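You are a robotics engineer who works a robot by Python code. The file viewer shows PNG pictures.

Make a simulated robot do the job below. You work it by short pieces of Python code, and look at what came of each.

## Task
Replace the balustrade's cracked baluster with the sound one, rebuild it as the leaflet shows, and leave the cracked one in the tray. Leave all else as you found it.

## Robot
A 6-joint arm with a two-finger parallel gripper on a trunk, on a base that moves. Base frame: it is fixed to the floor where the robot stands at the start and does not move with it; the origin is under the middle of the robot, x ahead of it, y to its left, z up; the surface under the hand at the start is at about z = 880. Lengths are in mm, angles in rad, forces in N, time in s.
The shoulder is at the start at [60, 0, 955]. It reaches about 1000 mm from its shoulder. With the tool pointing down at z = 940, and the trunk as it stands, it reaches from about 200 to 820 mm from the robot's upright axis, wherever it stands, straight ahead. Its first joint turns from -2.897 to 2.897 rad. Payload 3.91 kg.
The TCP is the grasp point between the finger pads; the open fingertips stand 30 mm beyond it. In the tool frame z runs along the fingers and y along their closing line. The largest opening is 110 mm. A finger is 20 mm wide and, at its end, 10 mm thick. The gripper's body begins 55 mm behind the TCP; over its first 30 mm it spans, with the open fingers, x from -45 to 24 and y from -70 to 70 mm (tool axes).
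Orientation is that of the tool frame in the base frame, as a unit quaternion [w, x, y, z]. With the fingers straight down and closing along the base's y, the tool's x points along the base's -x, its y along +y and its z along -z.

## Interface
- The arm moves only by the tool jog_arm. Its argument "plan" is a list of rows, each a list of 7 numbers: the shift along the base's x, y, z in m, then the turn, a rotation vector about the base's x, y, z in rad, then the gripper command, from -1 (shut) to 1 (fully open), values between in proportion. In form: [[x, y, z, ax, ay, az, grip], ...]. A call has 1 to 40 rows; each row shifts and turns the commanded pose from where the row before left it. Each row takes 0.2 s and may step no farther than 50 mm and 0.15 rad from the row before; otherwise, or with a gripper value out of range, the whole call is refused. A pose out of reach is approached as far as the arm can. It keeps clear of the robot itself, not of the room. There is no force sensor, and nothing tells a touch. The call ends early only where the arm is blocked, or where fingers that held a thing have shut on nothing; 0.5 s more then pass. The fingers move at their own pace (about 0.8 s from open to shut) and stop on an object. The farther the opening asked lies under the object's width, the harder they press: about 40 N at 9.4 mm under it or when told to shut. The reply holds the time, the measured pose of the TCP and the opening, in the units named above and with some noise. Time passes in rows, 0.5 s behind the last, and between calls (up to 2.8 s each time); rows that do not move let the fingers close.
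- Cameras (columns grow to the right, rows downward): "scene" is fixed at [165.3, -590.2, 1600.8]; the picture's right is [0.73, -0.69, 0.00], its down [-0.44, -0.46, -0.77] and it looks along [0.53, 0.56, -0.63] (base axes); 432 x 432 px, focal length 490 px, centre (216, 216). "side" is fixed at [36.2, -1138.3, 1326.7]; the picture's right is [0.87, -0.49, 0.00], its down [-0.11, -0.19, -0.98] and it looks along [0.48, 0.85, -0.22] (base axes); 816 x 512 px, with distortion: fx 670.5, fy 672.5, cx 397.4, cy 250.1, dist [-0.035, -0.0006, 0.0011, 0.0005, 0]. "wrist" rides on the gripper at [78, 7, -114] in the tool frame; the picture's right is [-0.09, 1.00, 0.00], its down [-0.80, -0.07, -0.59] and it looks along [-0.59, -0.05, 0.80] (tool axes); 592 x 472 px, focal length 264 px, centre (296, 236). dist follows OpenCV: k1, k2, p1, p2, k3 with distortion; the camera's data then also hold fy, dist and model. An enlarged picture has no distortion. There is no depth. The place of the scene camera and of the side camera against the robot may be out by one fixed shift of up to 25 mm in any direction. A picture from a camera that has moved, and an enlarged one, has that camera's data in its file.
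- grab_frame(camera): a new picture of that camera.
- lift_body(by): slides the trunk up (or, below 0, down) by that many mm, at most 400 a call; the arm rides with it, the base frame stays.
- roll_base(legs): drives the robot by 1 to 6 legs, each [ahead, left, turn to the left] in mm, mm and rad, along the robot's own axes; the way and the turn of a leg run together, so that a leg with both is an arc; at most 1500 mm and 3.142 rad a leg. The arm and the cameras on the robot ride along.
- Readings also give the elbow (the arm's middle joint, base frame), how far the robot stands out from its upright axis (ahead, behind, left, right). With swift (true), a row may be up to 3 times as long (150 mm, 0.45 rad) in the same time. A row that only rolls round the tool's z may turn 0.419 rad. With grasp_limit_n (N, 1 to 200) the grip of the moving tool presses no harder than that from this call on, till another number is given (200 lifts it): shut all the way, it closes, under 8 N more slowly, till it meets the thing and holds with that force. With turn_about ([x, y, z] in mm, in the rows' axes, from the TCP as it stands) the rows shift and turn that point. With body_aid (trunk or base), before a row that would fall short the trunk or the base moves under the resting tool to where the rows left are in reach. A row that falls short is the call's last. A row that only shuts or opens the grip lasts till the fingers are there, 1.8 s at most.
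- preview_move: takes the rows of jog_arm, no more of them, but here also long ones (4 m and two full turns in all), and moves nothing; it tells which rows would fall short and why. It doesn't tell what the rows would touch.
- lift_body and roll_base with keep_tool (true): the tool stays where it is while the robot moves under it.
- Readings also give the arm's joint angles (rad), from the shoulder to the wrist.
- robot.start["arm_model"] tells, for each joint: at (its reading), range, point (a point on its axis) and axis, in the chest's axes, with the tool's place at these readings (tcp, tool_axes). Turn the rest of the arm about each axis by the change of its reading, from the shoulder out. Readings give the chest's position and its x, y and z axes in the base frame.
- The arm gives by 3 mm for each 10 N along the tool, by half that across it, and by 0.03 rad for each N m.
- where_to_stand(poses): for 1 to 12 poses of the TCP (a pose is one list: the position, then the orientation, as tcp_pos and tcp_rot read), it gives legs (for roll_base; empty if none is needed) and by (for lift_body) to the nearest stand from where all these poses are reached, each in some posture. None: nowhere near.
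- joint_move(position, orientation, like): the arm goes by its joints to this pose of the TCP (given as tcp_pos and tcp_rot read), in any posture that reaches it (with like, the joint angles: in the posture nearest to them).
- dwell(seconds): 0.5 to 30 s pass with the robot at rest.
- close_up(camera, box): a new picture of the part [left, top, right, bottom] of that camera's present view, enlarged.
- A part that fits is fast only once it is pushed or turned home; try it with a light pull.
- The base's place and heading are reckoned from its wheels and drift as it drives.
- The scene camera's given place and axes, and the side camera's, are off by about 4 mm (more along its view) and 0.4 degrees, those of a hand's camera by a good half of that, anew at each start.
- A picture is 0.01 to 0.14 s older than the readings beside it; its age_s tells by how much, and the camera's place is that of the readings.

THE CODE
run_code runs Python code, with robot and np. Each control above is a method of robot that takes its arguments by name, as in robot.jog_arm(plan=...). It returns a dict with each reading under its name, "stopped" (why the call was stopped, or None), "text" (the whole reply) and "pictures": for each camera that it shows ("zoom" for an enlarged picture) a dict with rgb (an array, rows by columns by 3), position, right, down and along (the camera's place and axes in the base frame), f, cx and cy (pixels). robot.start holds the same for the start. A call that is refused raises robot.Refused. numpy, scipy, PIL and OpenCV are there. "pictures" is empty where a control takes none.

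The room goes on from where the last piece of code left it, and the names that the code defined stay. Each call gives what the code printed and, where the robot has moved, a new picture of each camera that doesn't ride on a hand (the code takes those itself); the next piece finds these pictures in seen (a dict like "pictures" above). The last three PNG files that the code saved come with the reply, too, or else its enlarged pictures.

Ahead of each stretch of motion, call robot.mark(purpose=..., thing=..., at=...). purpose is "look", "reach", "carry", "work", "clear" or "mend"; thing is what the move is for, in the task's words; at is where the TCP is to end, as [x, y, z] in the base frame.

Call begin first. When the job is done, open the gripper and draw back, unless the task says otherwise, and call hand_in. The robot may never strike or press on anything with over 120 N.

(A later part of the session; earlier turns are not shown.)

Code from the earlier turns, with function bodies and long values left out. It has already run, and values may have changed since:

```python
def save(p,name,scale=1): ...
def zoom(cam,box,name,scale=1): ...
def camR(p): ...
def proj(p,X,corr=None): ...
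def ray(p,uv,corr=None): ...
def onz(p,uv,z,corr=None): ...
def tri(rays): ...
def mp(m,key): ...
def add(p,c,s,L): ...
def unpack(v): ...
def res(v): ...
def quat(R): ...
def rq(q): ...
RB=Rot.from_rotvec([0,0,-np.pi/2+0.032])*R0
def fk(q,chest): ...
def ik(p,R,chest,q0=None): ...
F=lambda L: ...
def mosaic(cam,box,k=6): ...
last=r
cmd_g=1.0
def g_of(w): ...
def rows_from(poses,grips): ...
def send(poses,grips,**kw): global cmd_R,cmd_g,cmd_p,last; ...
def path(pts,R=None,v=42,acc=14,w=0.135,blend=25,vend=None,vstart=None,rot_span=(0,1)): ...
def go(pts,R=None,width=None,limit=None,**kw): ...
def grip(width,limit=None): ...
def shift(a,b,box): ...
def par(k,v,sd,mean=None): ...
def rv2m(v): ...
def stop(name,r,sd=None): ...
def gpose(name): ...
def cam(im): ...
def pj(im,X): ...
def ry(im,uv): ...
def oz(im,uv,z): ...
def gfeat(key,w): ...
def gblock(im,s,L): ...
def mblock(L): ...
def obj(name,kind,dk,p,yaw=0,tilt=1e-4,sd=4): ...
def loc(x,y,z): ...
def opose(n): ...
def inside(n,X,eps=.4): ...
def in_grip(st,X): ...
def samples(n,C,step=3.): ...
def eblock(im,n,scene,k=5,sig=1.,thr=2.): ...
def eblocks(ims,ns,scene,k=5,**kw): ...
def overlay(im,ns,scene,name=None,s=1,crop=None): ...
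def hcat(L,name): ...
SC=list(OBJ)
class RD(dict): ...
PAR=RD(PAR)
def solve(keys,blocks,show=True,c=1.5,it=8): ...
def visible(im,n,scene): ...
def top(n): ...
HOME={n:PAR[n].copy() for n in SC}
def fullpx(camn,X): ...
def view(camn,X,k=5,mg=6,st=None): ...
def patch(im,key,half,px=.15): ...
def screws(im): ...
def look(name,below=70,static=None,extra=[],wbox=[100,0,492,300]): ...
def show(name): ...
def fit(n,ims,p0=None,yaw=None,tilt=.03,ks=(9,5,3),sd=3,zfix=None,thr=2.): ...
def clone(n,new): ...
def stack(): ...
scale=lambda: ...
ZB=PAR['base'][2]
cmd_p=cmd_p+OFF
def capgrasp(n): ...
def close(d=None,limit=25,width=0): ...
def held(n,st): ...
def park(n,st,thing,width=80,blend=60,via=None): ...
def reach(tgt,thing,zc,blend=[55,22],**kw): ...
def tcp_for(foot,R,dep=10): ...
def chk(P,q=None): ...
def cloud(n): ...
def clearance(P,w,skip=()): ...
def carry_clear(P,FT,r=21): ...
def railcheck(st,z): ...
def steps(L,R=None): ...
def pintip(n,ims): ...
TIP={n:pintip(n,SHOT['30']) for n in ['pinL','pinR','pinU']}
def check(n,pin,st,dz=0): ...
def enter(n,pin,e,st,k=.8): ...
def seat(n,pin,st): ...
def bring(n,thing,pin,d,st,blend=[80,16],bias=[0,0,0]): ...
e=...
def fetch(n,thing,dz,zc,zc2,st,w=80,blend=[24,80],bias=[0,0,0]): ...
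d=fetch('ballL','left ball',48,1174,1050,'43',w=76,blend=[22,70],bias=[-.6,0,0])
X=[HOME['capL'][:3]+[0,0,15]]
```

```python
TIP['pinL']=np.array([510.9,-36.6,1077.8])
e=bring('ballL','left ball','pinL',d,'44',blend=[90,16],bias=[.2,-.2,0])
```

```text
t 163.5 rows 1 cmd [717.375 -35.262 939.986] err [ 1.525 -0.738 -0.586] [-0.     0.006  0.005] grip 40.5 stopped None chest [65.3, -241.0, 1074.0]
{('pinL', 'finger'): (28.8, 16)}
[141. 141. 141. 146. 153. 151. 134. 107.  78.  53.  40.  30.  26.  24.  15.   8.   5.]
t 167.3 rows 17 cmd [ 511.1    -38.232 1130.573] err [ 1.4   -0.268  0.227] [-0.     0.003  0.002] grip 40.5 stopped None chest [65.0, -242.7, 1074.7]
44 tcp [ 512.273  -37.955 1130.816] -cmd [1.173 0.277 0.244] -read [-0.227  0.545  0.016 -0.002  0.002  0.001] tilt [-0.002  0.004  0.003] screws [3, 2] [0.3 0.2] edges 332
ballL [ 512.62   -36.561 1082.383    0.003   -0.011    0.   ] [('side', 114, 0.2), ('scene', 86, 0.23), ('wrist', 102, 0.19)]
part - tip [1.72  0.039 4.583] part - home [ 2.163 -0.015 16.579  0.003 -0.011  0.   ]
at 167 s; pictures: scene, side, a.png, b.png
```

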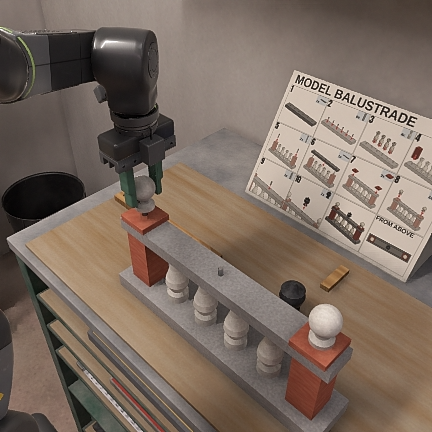

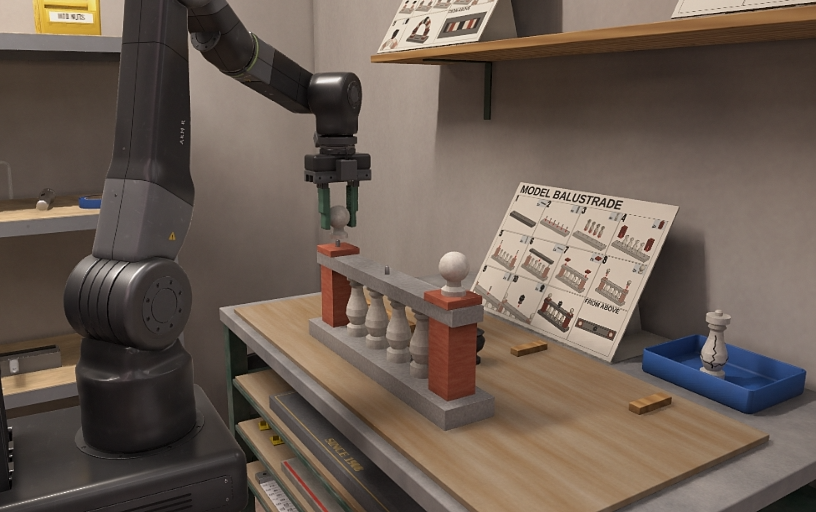

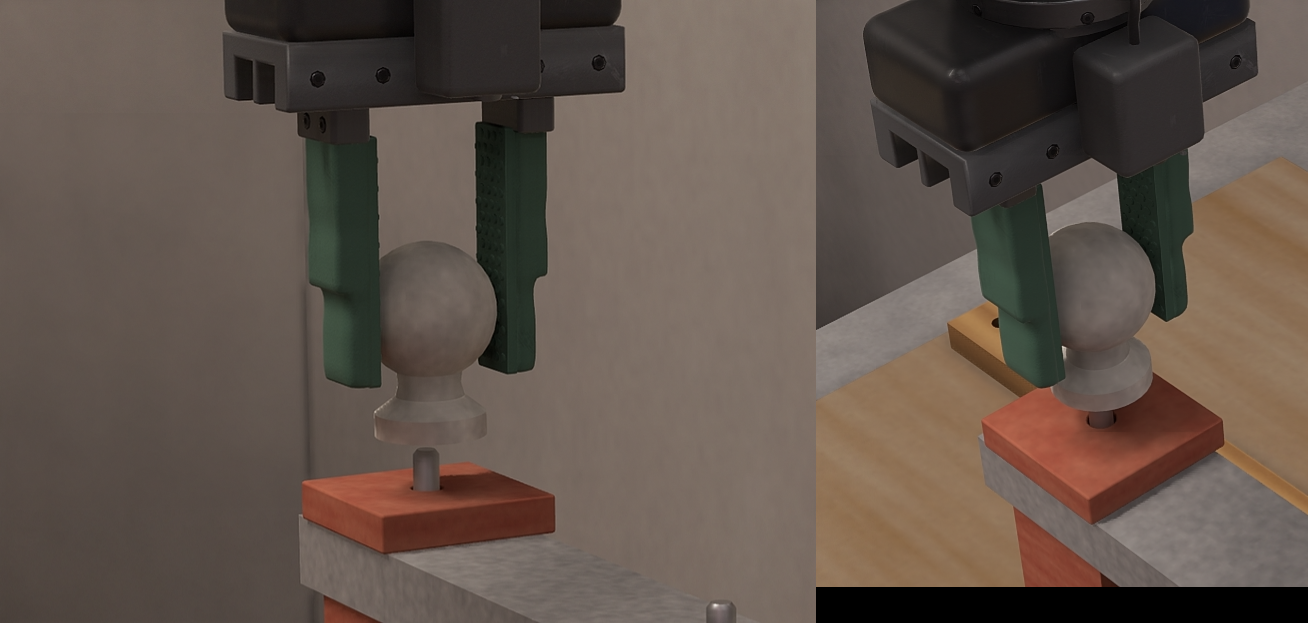

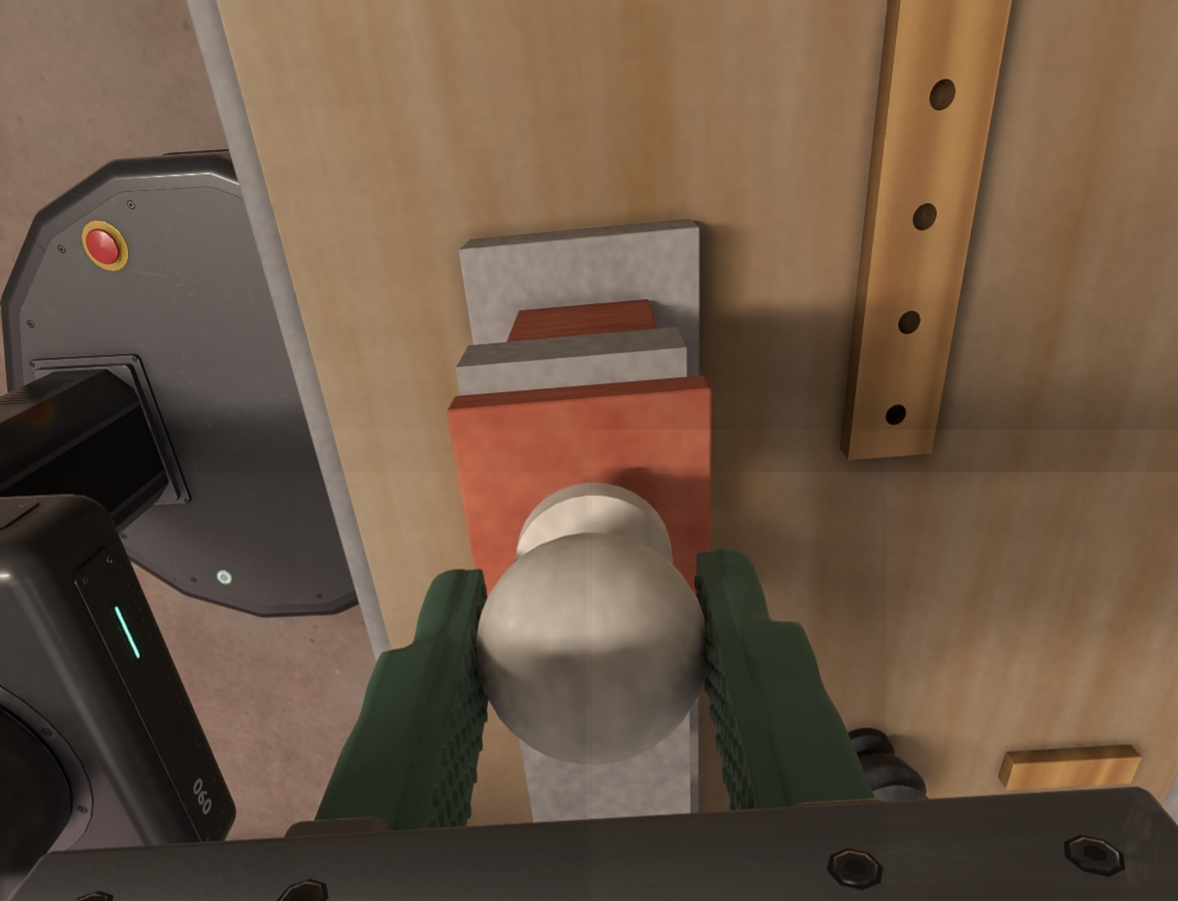

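```python
e=enter('ballL','pinL',e,'45',k=.8)
if e[2]<-4 and abs(PAR['ballL'][3:5]).max()<.03: e=seat('ballL','pinL','46')
```

```text
t 168.4 rows 4 cmd [ 509.724  -38.263 1119.989] err [ 1.376  0.763 -0.089] [-0.     0.003  0.002] grip 40.5 stopped None chest [65.1, -242.7, 1074.7]
45 tcp [ 510.24   -38.097 1120.284] -cmd [0.516 0.166 0.294] -read [-0.86  -0.597  0.384 -0.002  0.002  0.001] tilt [-0.002  0.005  0.003] screws [3, 2] [0.3 0.2] edges 313
ballL [ 510.556  -36.704 1071.836    0.004   -0.011    0.   ] [('side', 115, 0.18), ('scene', 89, 0.17), ('wrist', 101, 0.18)]
part - tip [-0.344 -0.104 -5.964] part - home [ 0.099 -0.158  6.032  0.004 -0.011  0.   ]
t 169.2 rows 3 cmd [ 509.798  -38.185 1111.658] err [ 0.902 -0.615  2.542] [0.001 0.004 0.002] grip 40.5 stopped None chest [64.8, -242.8, 1074.9]
46 tcp [ 509.732  -38.725 1114.336] -cmd [-0.066 -0.54   2.678] -read [-0.968  0.075  0.136 -0.002  0.     0.001] tilt [-0.001  0.004  0.003] screws [3, 2] [0.6 0.6] edges 298
ballL [ 510.064  -37.269 1065.914    0.004   -0.011    0.   ] [('side', 117, 0.22), ('scene', 87, 0.23), ('wrist', 102, 0.2)]
part - tip [ -0.836  -0.669 -11.886] part - home [-0.392 -0.723  0.11   0.004 -0.011  0.   ]
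at 169 s; pictures: scene, side, a.png, b.png
```

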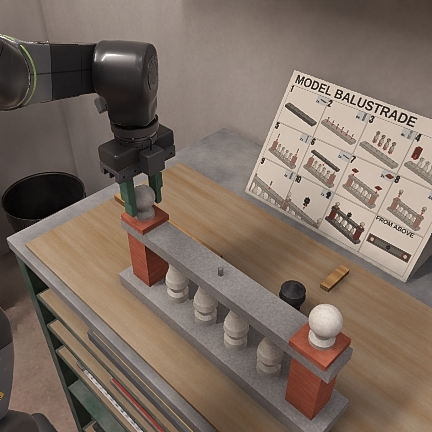

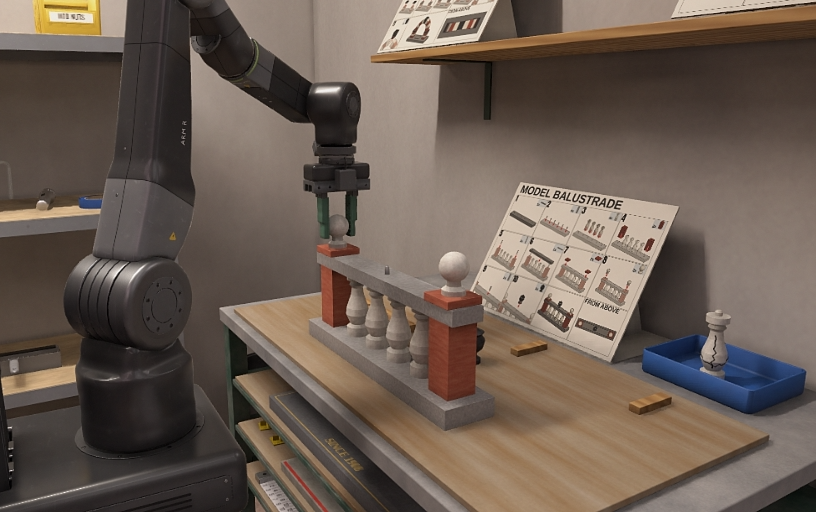

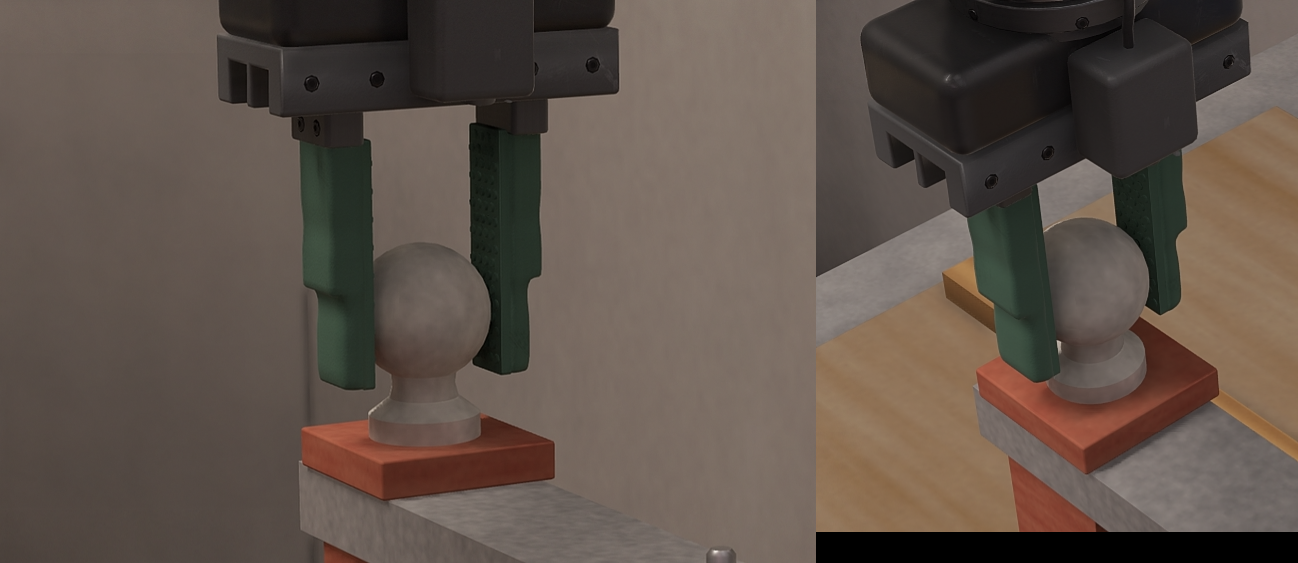

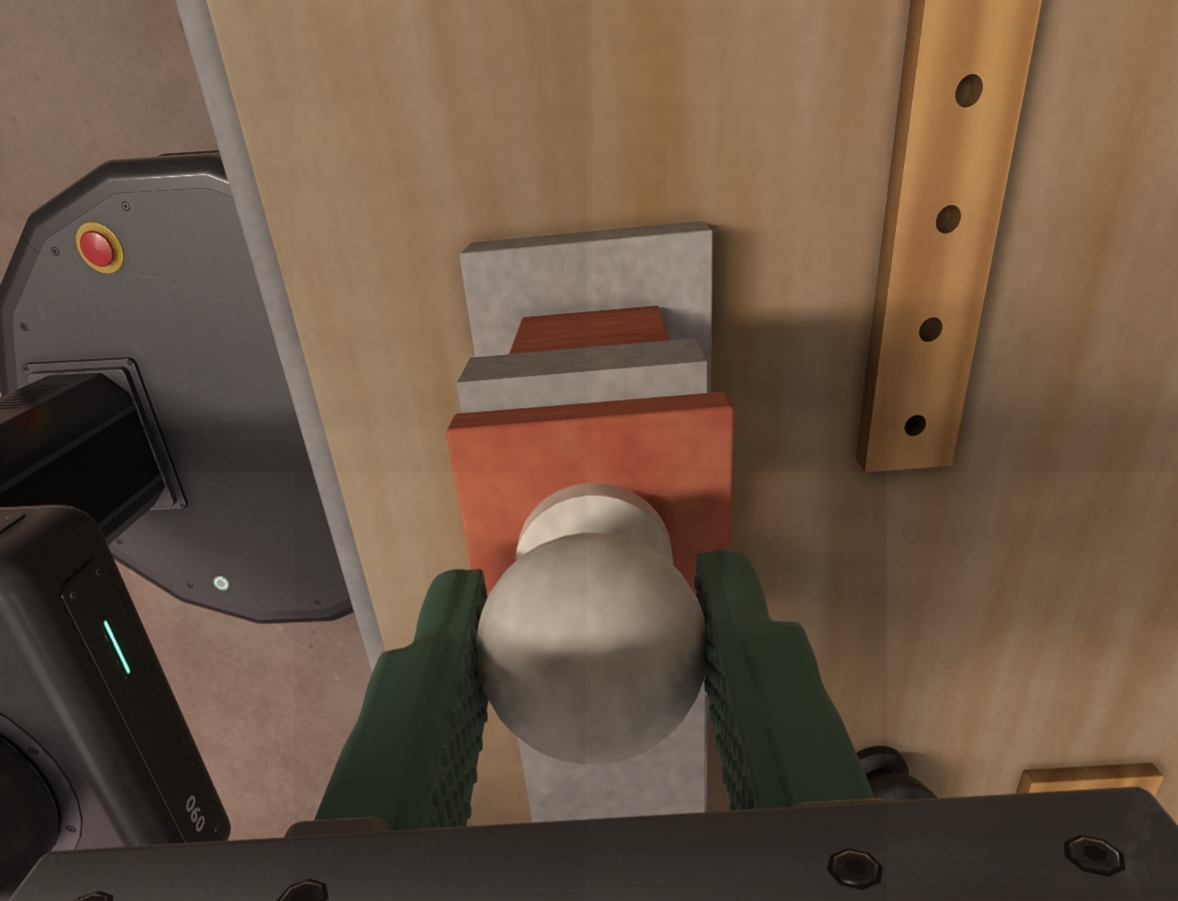

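```python
robot.mark(purpose='clear',thing='left ball',at=(cmd_p+[0,0,60]).tolist());grip(76)
d=fetch('urn','urn',48.5,1174,1120,'47',w=76,blend=[22,70],bias=[-.5,0,0])
X=[HOME['urn'][:3]+[0,0,8]]
TIP['pinU']=pintip('pinU',[view('side',X,6,mg=25,st='47'),view('scene',X,5,mg=25,st='47')])
```

```text
t 170.0 rows 1 cmd [ 509.798  -38.185 1111.658] err [ 1.802 -1.215 -0.458] [-0.     0.006  0.002] grip 75.5 stopped None chest [65.0, -242.8, 1074.7]
{('urn', 'finger'): (13.9, 16), ('urn', 'body'): (33.8, 16), ('capL', 'finger'): (26.2, 0), ('ballL', 'finger'): (17.2, 0)}
t 173.7 rows 17 cmd [ 655.014 -255.852  940.486] err [ 2.186 -1.248 -0.986] [0.001 0.004 0.002] grip 75.5 stopped None chest [65.9, -242.5, 1074.2]
47 tcp [ 655.72  -256.643  940.115] -cmd [ 0.706 -0.791 -0.371] -read [-1.48   0.457  0.615 -0.001  0.001  0.   ] tilt [0.    0.005 0.002] screws [1, 2] [0.2 0.4] edges 154
part - tcp [ -0.206   0.791 -48.493]
pinU [ 516.061 -215.989 1053.867   -0.002    0.002    0.   ] [('side', 34, 0.24), ('scene', 34, 0.25)]
 tip [ 516.094 -215.964 1067.822]
at 174 s; pictures: scene, side, a.png, b.png
```

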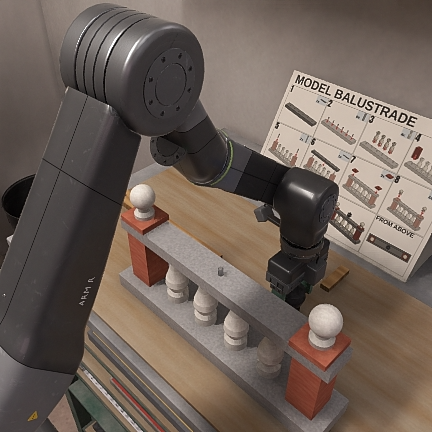

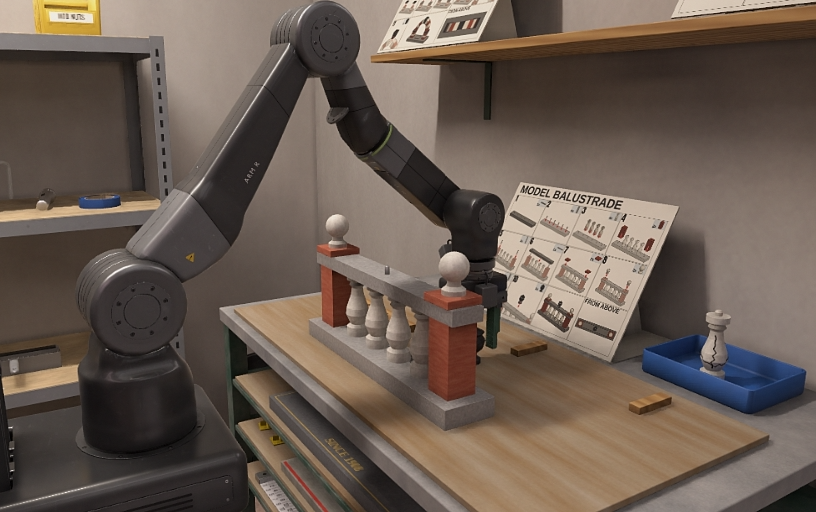

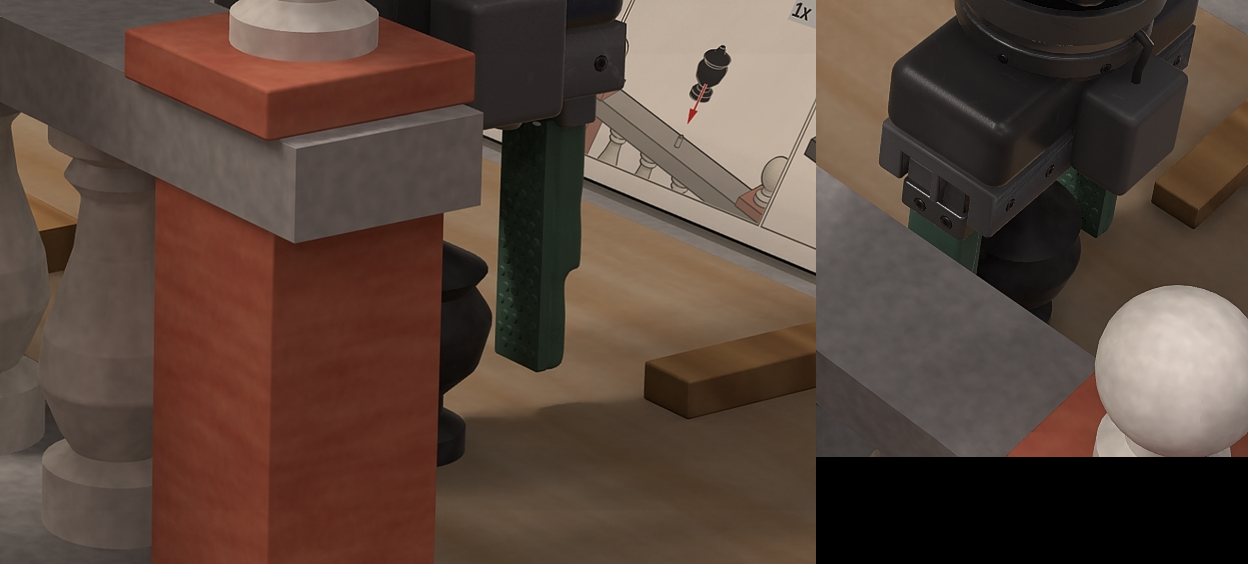

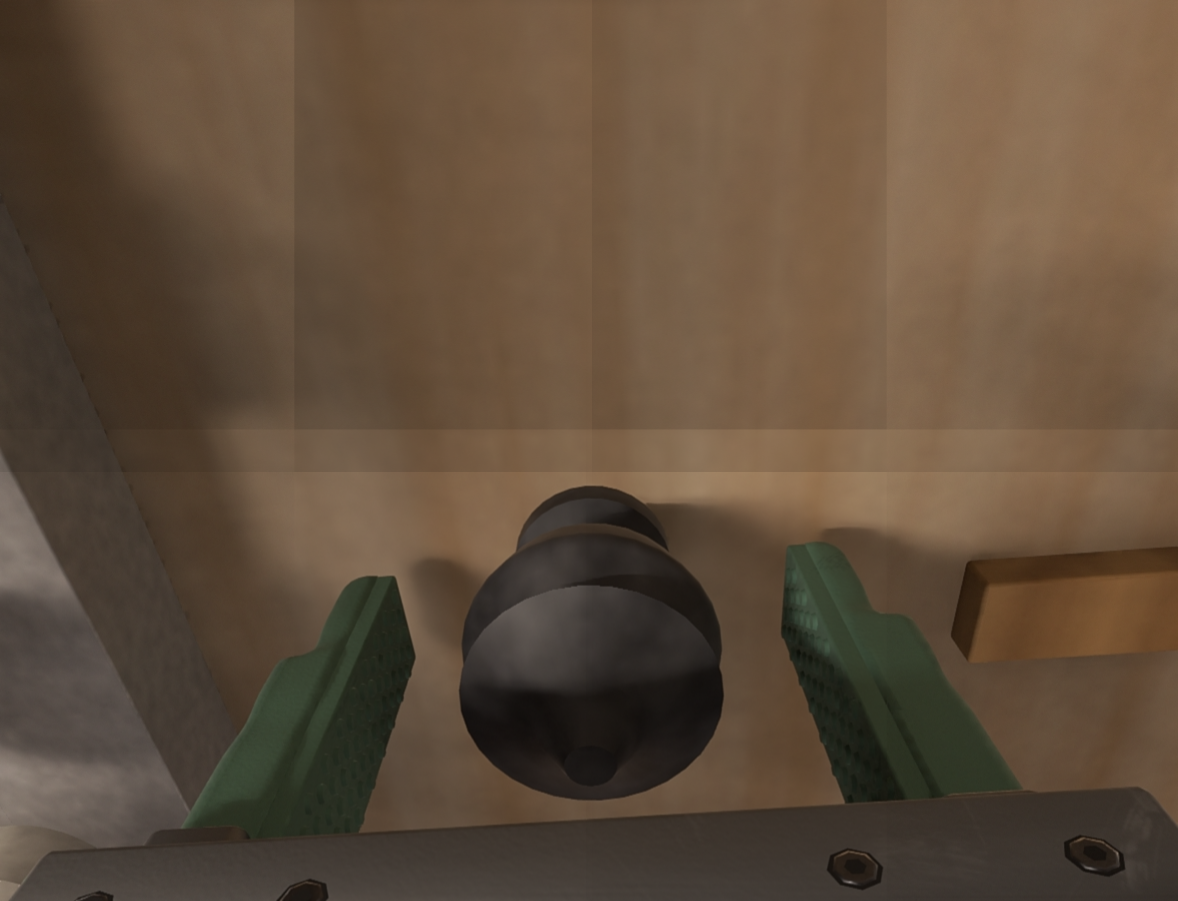

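```python
e=bring('urn','urn','pinU',d,'48',blend=[60,16],bias=[-.4,0,0])
```

```text
t 175.5 rows 1 cmd [ 655.014 -255.852  940.486] err [ 0.386 -1.648  0.914] [ 0.    -0.003  0.005] grip 47.0 stopped None chest [65.7, -242.6, 1074.3]
{('pinU', 'finger'): (30.7, 15)}
[59. 59. 65. 80. 88. 88. 82. 67. 50. 41. 28. 26. 23. 15.  8.  4.]
t 179.1 rows 16 cmd [ 515.694 -216.755 1120.815] err [ 0.506 -1.345 -0.815] [-0.001 -0.001  0.005] grip 47.0 stopped None chest [64.8, -242.2, 1073.3]
48 tcp [ 515.412 -217.442 1120.528] -cmd [-0.282 -0.686 -0.287] -read [-0.788  0.658  0.528 -0.001  0.002 -0.002] tilt [-0.002  0.     0.003] screws [3, 2] [0.4 0.1] edges 82
urn [ 515.321 -216.144 1071.33    -0.002    0.002    0.   ] [('side', 157, 0.19), ('scene', 87, 0.19), ('wrist', 142, 0.24)]
part - tip [-0.773 -0.18   3.509] part - home [-0.857  0.338 17.416 -0.002  0.002  0.   ]
at 179 s; pictures: scene, side, a.png, b.png
```

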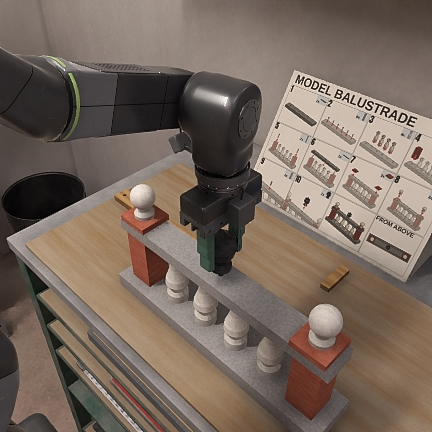

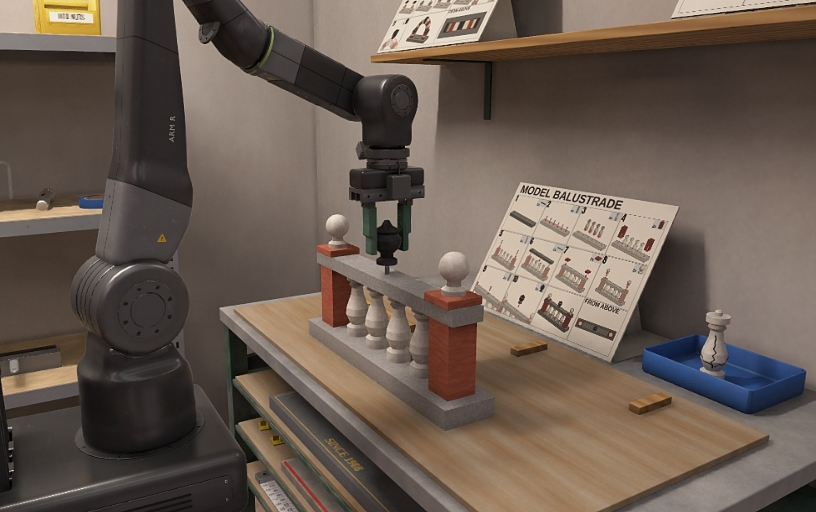

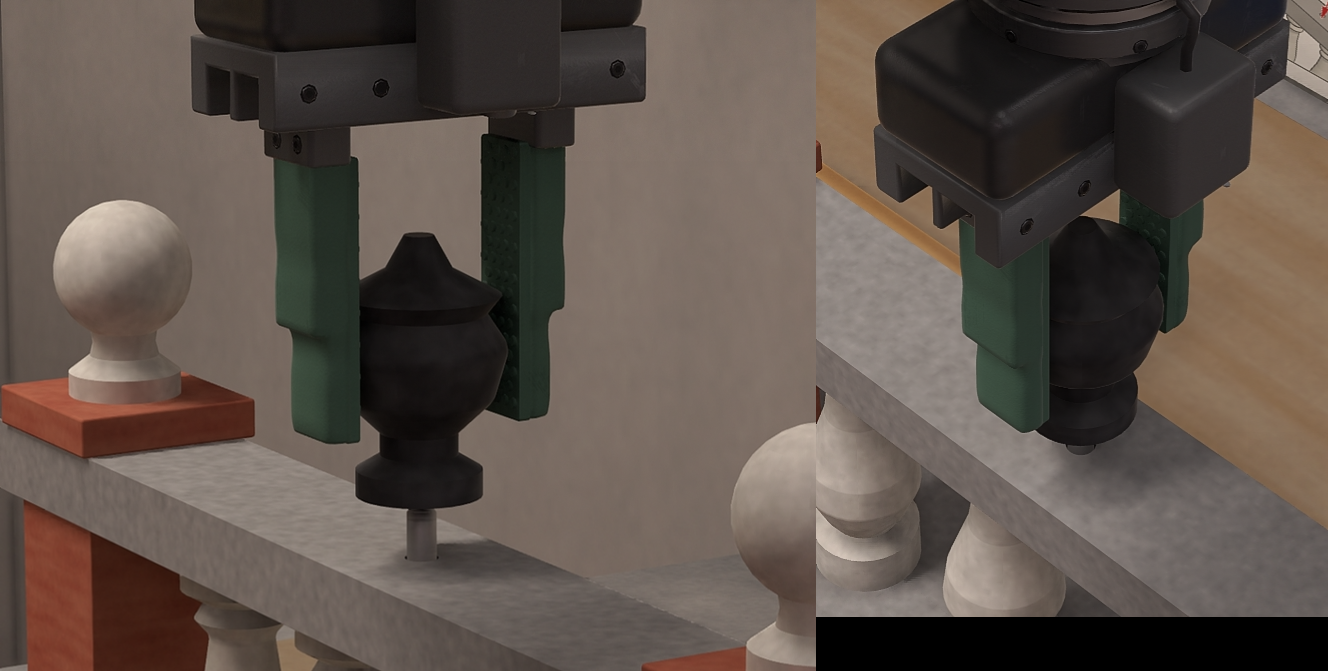

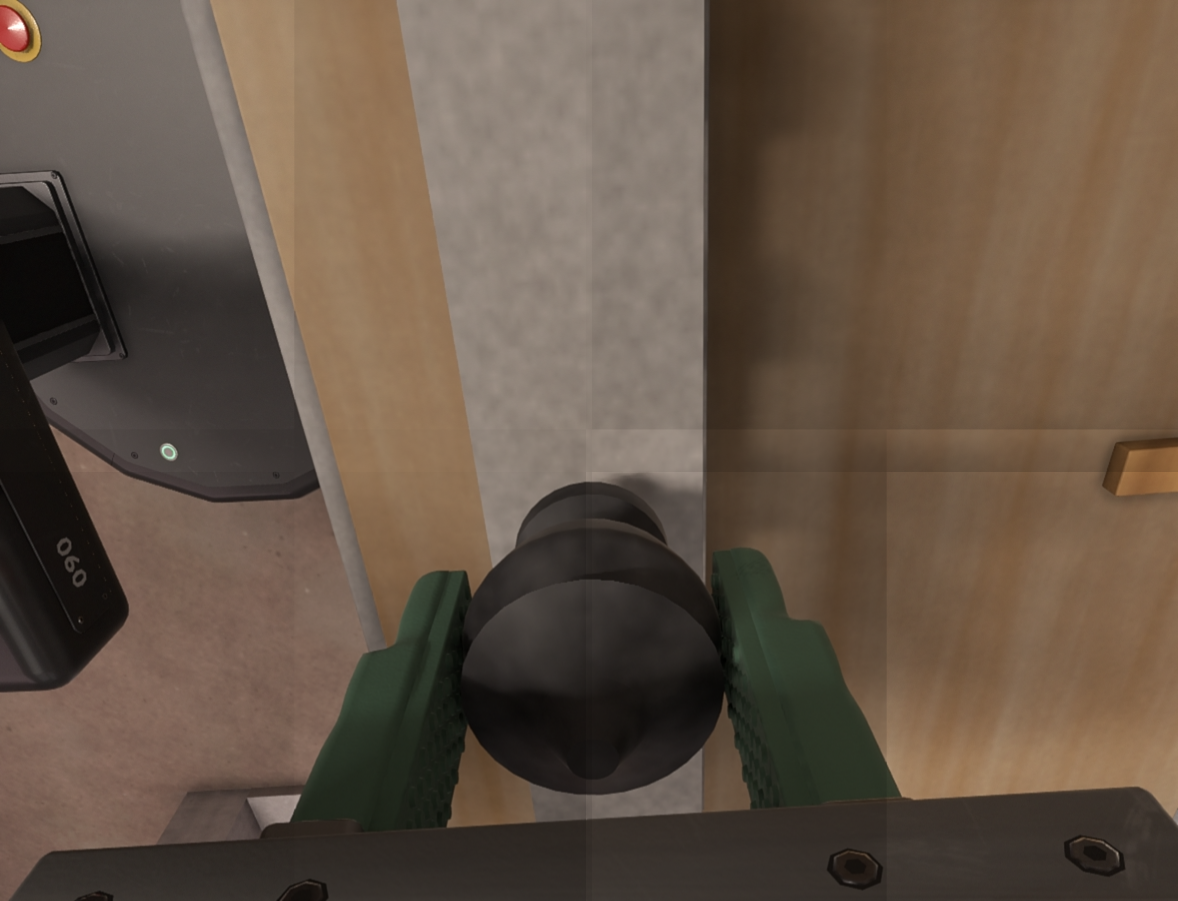

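```python
e=enter('urn','pinU',e,'49',k=.6)
if e[2]<-4 and abs(PAR['urn'][3:5]).max()<.03: e=seat('urn','pinU','50')
```

```text
t 181.0 rows 4 cmd [ 516.158 -216.648 1111.306] err [ 2.142 -0.352  0.094] [-0.001 -0.001  0.005] grip 47.0 stopped None chest [64.8, -242.2, 1073.3]
49 tcp [ 517.349 -217.664 1111.496] -cmd [ 1.191 -1.017  0.189] -read [-0.951 -0.664  0.096 -0.001  0.002 -0.002] tilt [-0.002  0.     0.003] screws [3, 2] [0.3 0.2] edges 75
urn [ 517.258 -216.404 1062.296   -0.003    0.003    0.   ] [('side', 157, 0.16), ('scene', 81, 0.16), ('wrist', 138, 0.27)]
part - tip [ 1.164 -0.439 -5.526] part - home [ 1.081  0.078  8.381 -0.003  0.003  0.   ]
t 181.7 rows 3 cmd [ 515.485 -216.539 1100.625] err [2.415 0.139 2.975] [-0.003 -0.003  0.002] grip 47.0 stopped None chest [64.6, -242.2, 1073.5]
50 tcp [ 516.62  -216.703 1103.042] -cmd [ 1.135 -0.163  2.417] -read [-1.28  -0.303 -0.558  0.001  0.001  0.001] tilt [-0.002 -0.002  0.003] screws [3, 2] [0.4 0.3] edges 69
urn [ 516.608 -215.398 1053.823   -0.001    0.001    0.   ] [('side', 157, 0.19), ('scene', 82, 0.1), ('wrist', 142, 0.24)]
part - tip [  0.513   0.566 -13.999] part - home [ 0.43   1.084 -0.092 -0.001  0.001  0.   ]
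at 182 s; pictures: scene, side, a.png, b.png
```

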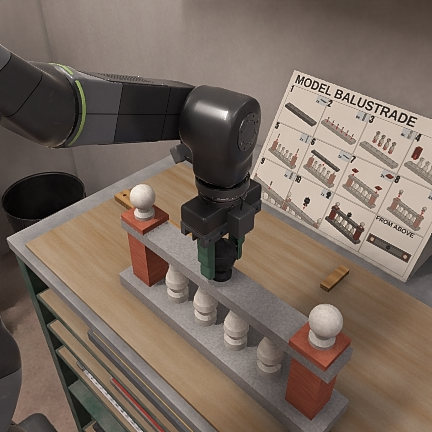

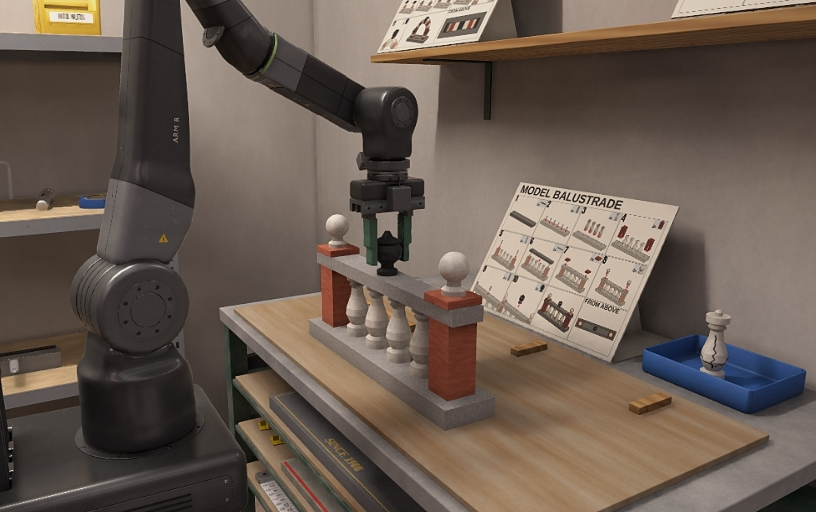

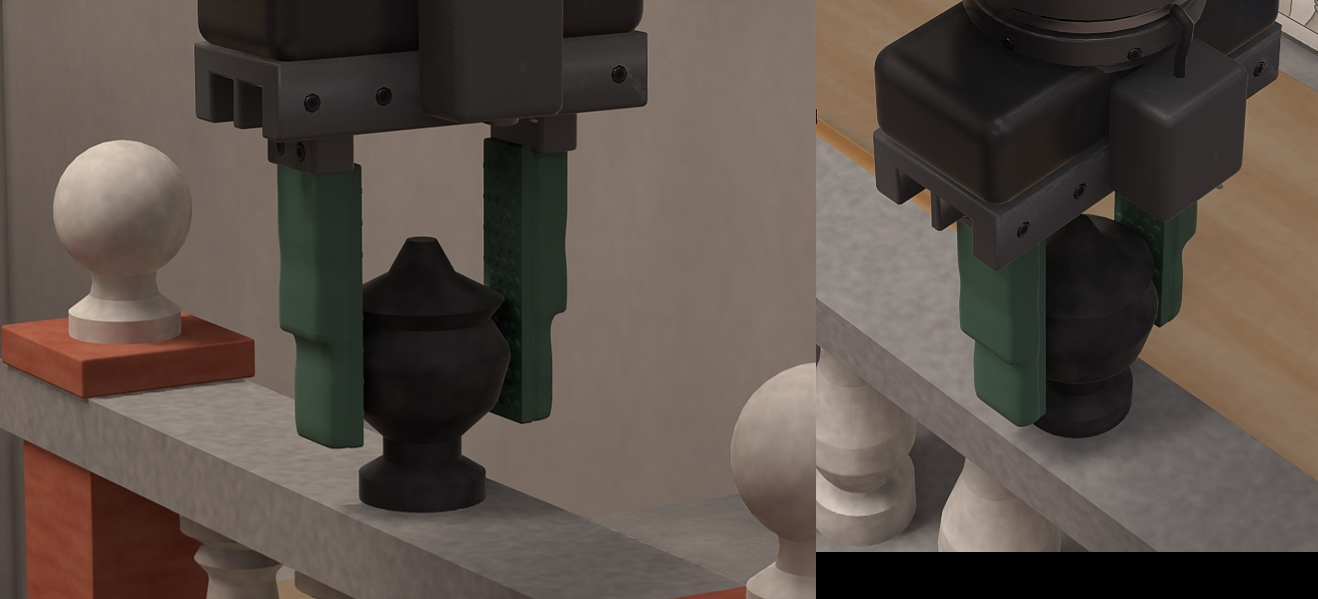

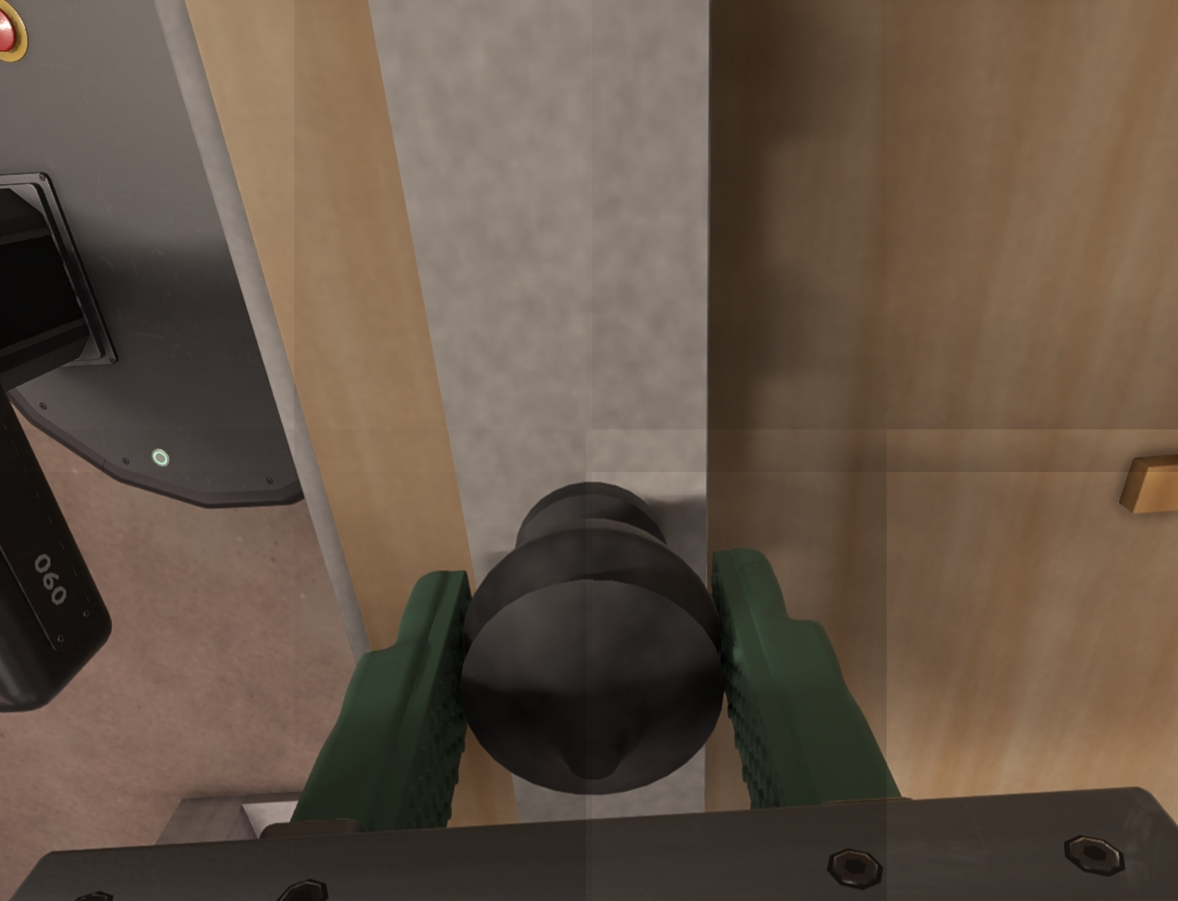

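```python
robot.mark(purpose='clear',thing='urn',at=[470,-215,1260]);grip(110)
go([cmd_p+[0,0,95],[470,-215,1260]],blend=25)
stop('51',last,[.8]*3+[.0015]*3)
F1=mosaic('side',[285,200,510,435]);F2=mosaic('scene',[100,140,360,432],5);F3=mosaic('side',[490,290,816,430],3)
for f in (F1,F2,F3): f['stop']='51'
HOME['spare']=HOME['b2']
for n in ['base','postL','postR','b1','spare','b3','b4','rail','capL','capR','ballL','ballR','urn']:
    fit(n,[F1,F2],ks=(5,3));print('     vs as found',PAR[n]-HOME[n])
fit('b2',[F3],sd=.5,ks=(4,3))
save(F1,'a.png');save(F2,'b.png');save(F3,'c.png')
```

```text
t 182.9 rows 1 cmd [ 515.485 -216.539 1100.625] err [ 0.015  0.339 -0.325] [-0.003 -0.     0.002] grip 110.1 stopped None chest [64.7, -242.3, 1073.3]
t 184.8 rows 7 cmd [ 470. -215. 1260.] err [ 1.1 -1.  -1.2] [-0.003 -0.     0.002] grip 110.1 stopped None chest [64.3, -242.3, 1073.3]
base [ 516.045 -216.622  891.959   -0.       0.       0.032] [('side', 173, 0.16), ('scene', 152, 0.2)]
     vs as found [-0.013 -0.015 -0.027 -0.     0.     0.   ]
postL [510.411 -36.517 921.865   0.001  -0.      0.032] [('side', 96, 0.05), ('scene', 104, 0.05)]
     vs as found [ 0.042  0.115 -0.035  0.001 -0.    -0.   ]
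postR [ 521.89  -396.561  922.012   -0.002    0.001    0.03 ] [('side', 131, 0.08), ('scene', 120, 0.17)]
     vs as found [-0.071 -0.123  0.058 -0.002  0.001  0.003]
b1 [ 512.812 -111.552  921.823   -0.      -0.       0.   ] [('side', 204, 0.14), ('scene', 171, 0.12)]
     vs as found [ 0.053  0.053 -0.022 -0.    -0.     0.   ]
spare [ 514.81  -182.119  921.876    0.001   -0.001    0.   ] [('side', 216, 0.13), ('scene', 170, 0.12)]
     vs as found [-0.225 -0.54   0.027  0.001 -0.001  0.   ]
b3 [ 517.296 -251.544  921.84    -0.       0.       0.   ] [('side', 230, 0.12), ('scene', 170, 0.13)]
     vs as found [ 0.009  0.006 -0.027 -0.     0.     0.   ]
b4 [ 519.505 -321.535  921.878   -0.       0.       0.   ] [('side', 146, 0.17), ('scene', 173, 0.14)]
     vs as found [-0.002 -0.    -0.019 -0.     0.     0.   ]
rail [ 515.963 -216.138 1031.954   -0.       0.001    0.033] [('side', 150, 0.11), ('scene', 149, 0.07)]
     vs as found [-0.243  0.432  0.001 -0.     0.001  0.001]
capL [ 511.197  -35.992 1054.156    0.003   -0.003    0.031] [('side', 110, 0.44), ('scene', 89, 0.19)]
     vs as found [ 0.818  0.646 -0.079  0.003 -0.003  0.001]
capR [ 521.768 -395.424 1054.274    0.002   -0.003    0.031] [('side', 107, 0.37), ('scene', 105, 0.22)]
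     vs as found [-0.19   0.973  0.059  0.002 -0.003 -0.002]
ballL [ 510.162  -37.128 1065.819    0.001   -0.       0.   ] [('side', 137, 0.12), ('scene', 79, 0.07)]
     vs as found [-0.294 -0.582  0.015  0.001 -0.     0.   ]
ballR [ 522.322 -396.71  1065.928    0.       0.       0.   ] [('side', 136, 0.12), ('scene', 129, 0.1)]
     vs as found [ 0.343 -0.28   0.008  0.     0.     0.   ]
urn [ 516.605 -215.367 1053.896   -0.       0.       0.   ] [('side', 217, 0.16), ('scene', 165, 0.12)]
     vs as found [ 0.427  1.115 -0.019 -0.     0.     0.   ]
b2 [ 960.222 -500.139  884.561    0.001   -0.002    0.   ] [('side', 327, 0.12)]
at 185 s; pictures: scene, side, a.png, b.png, c.png
```

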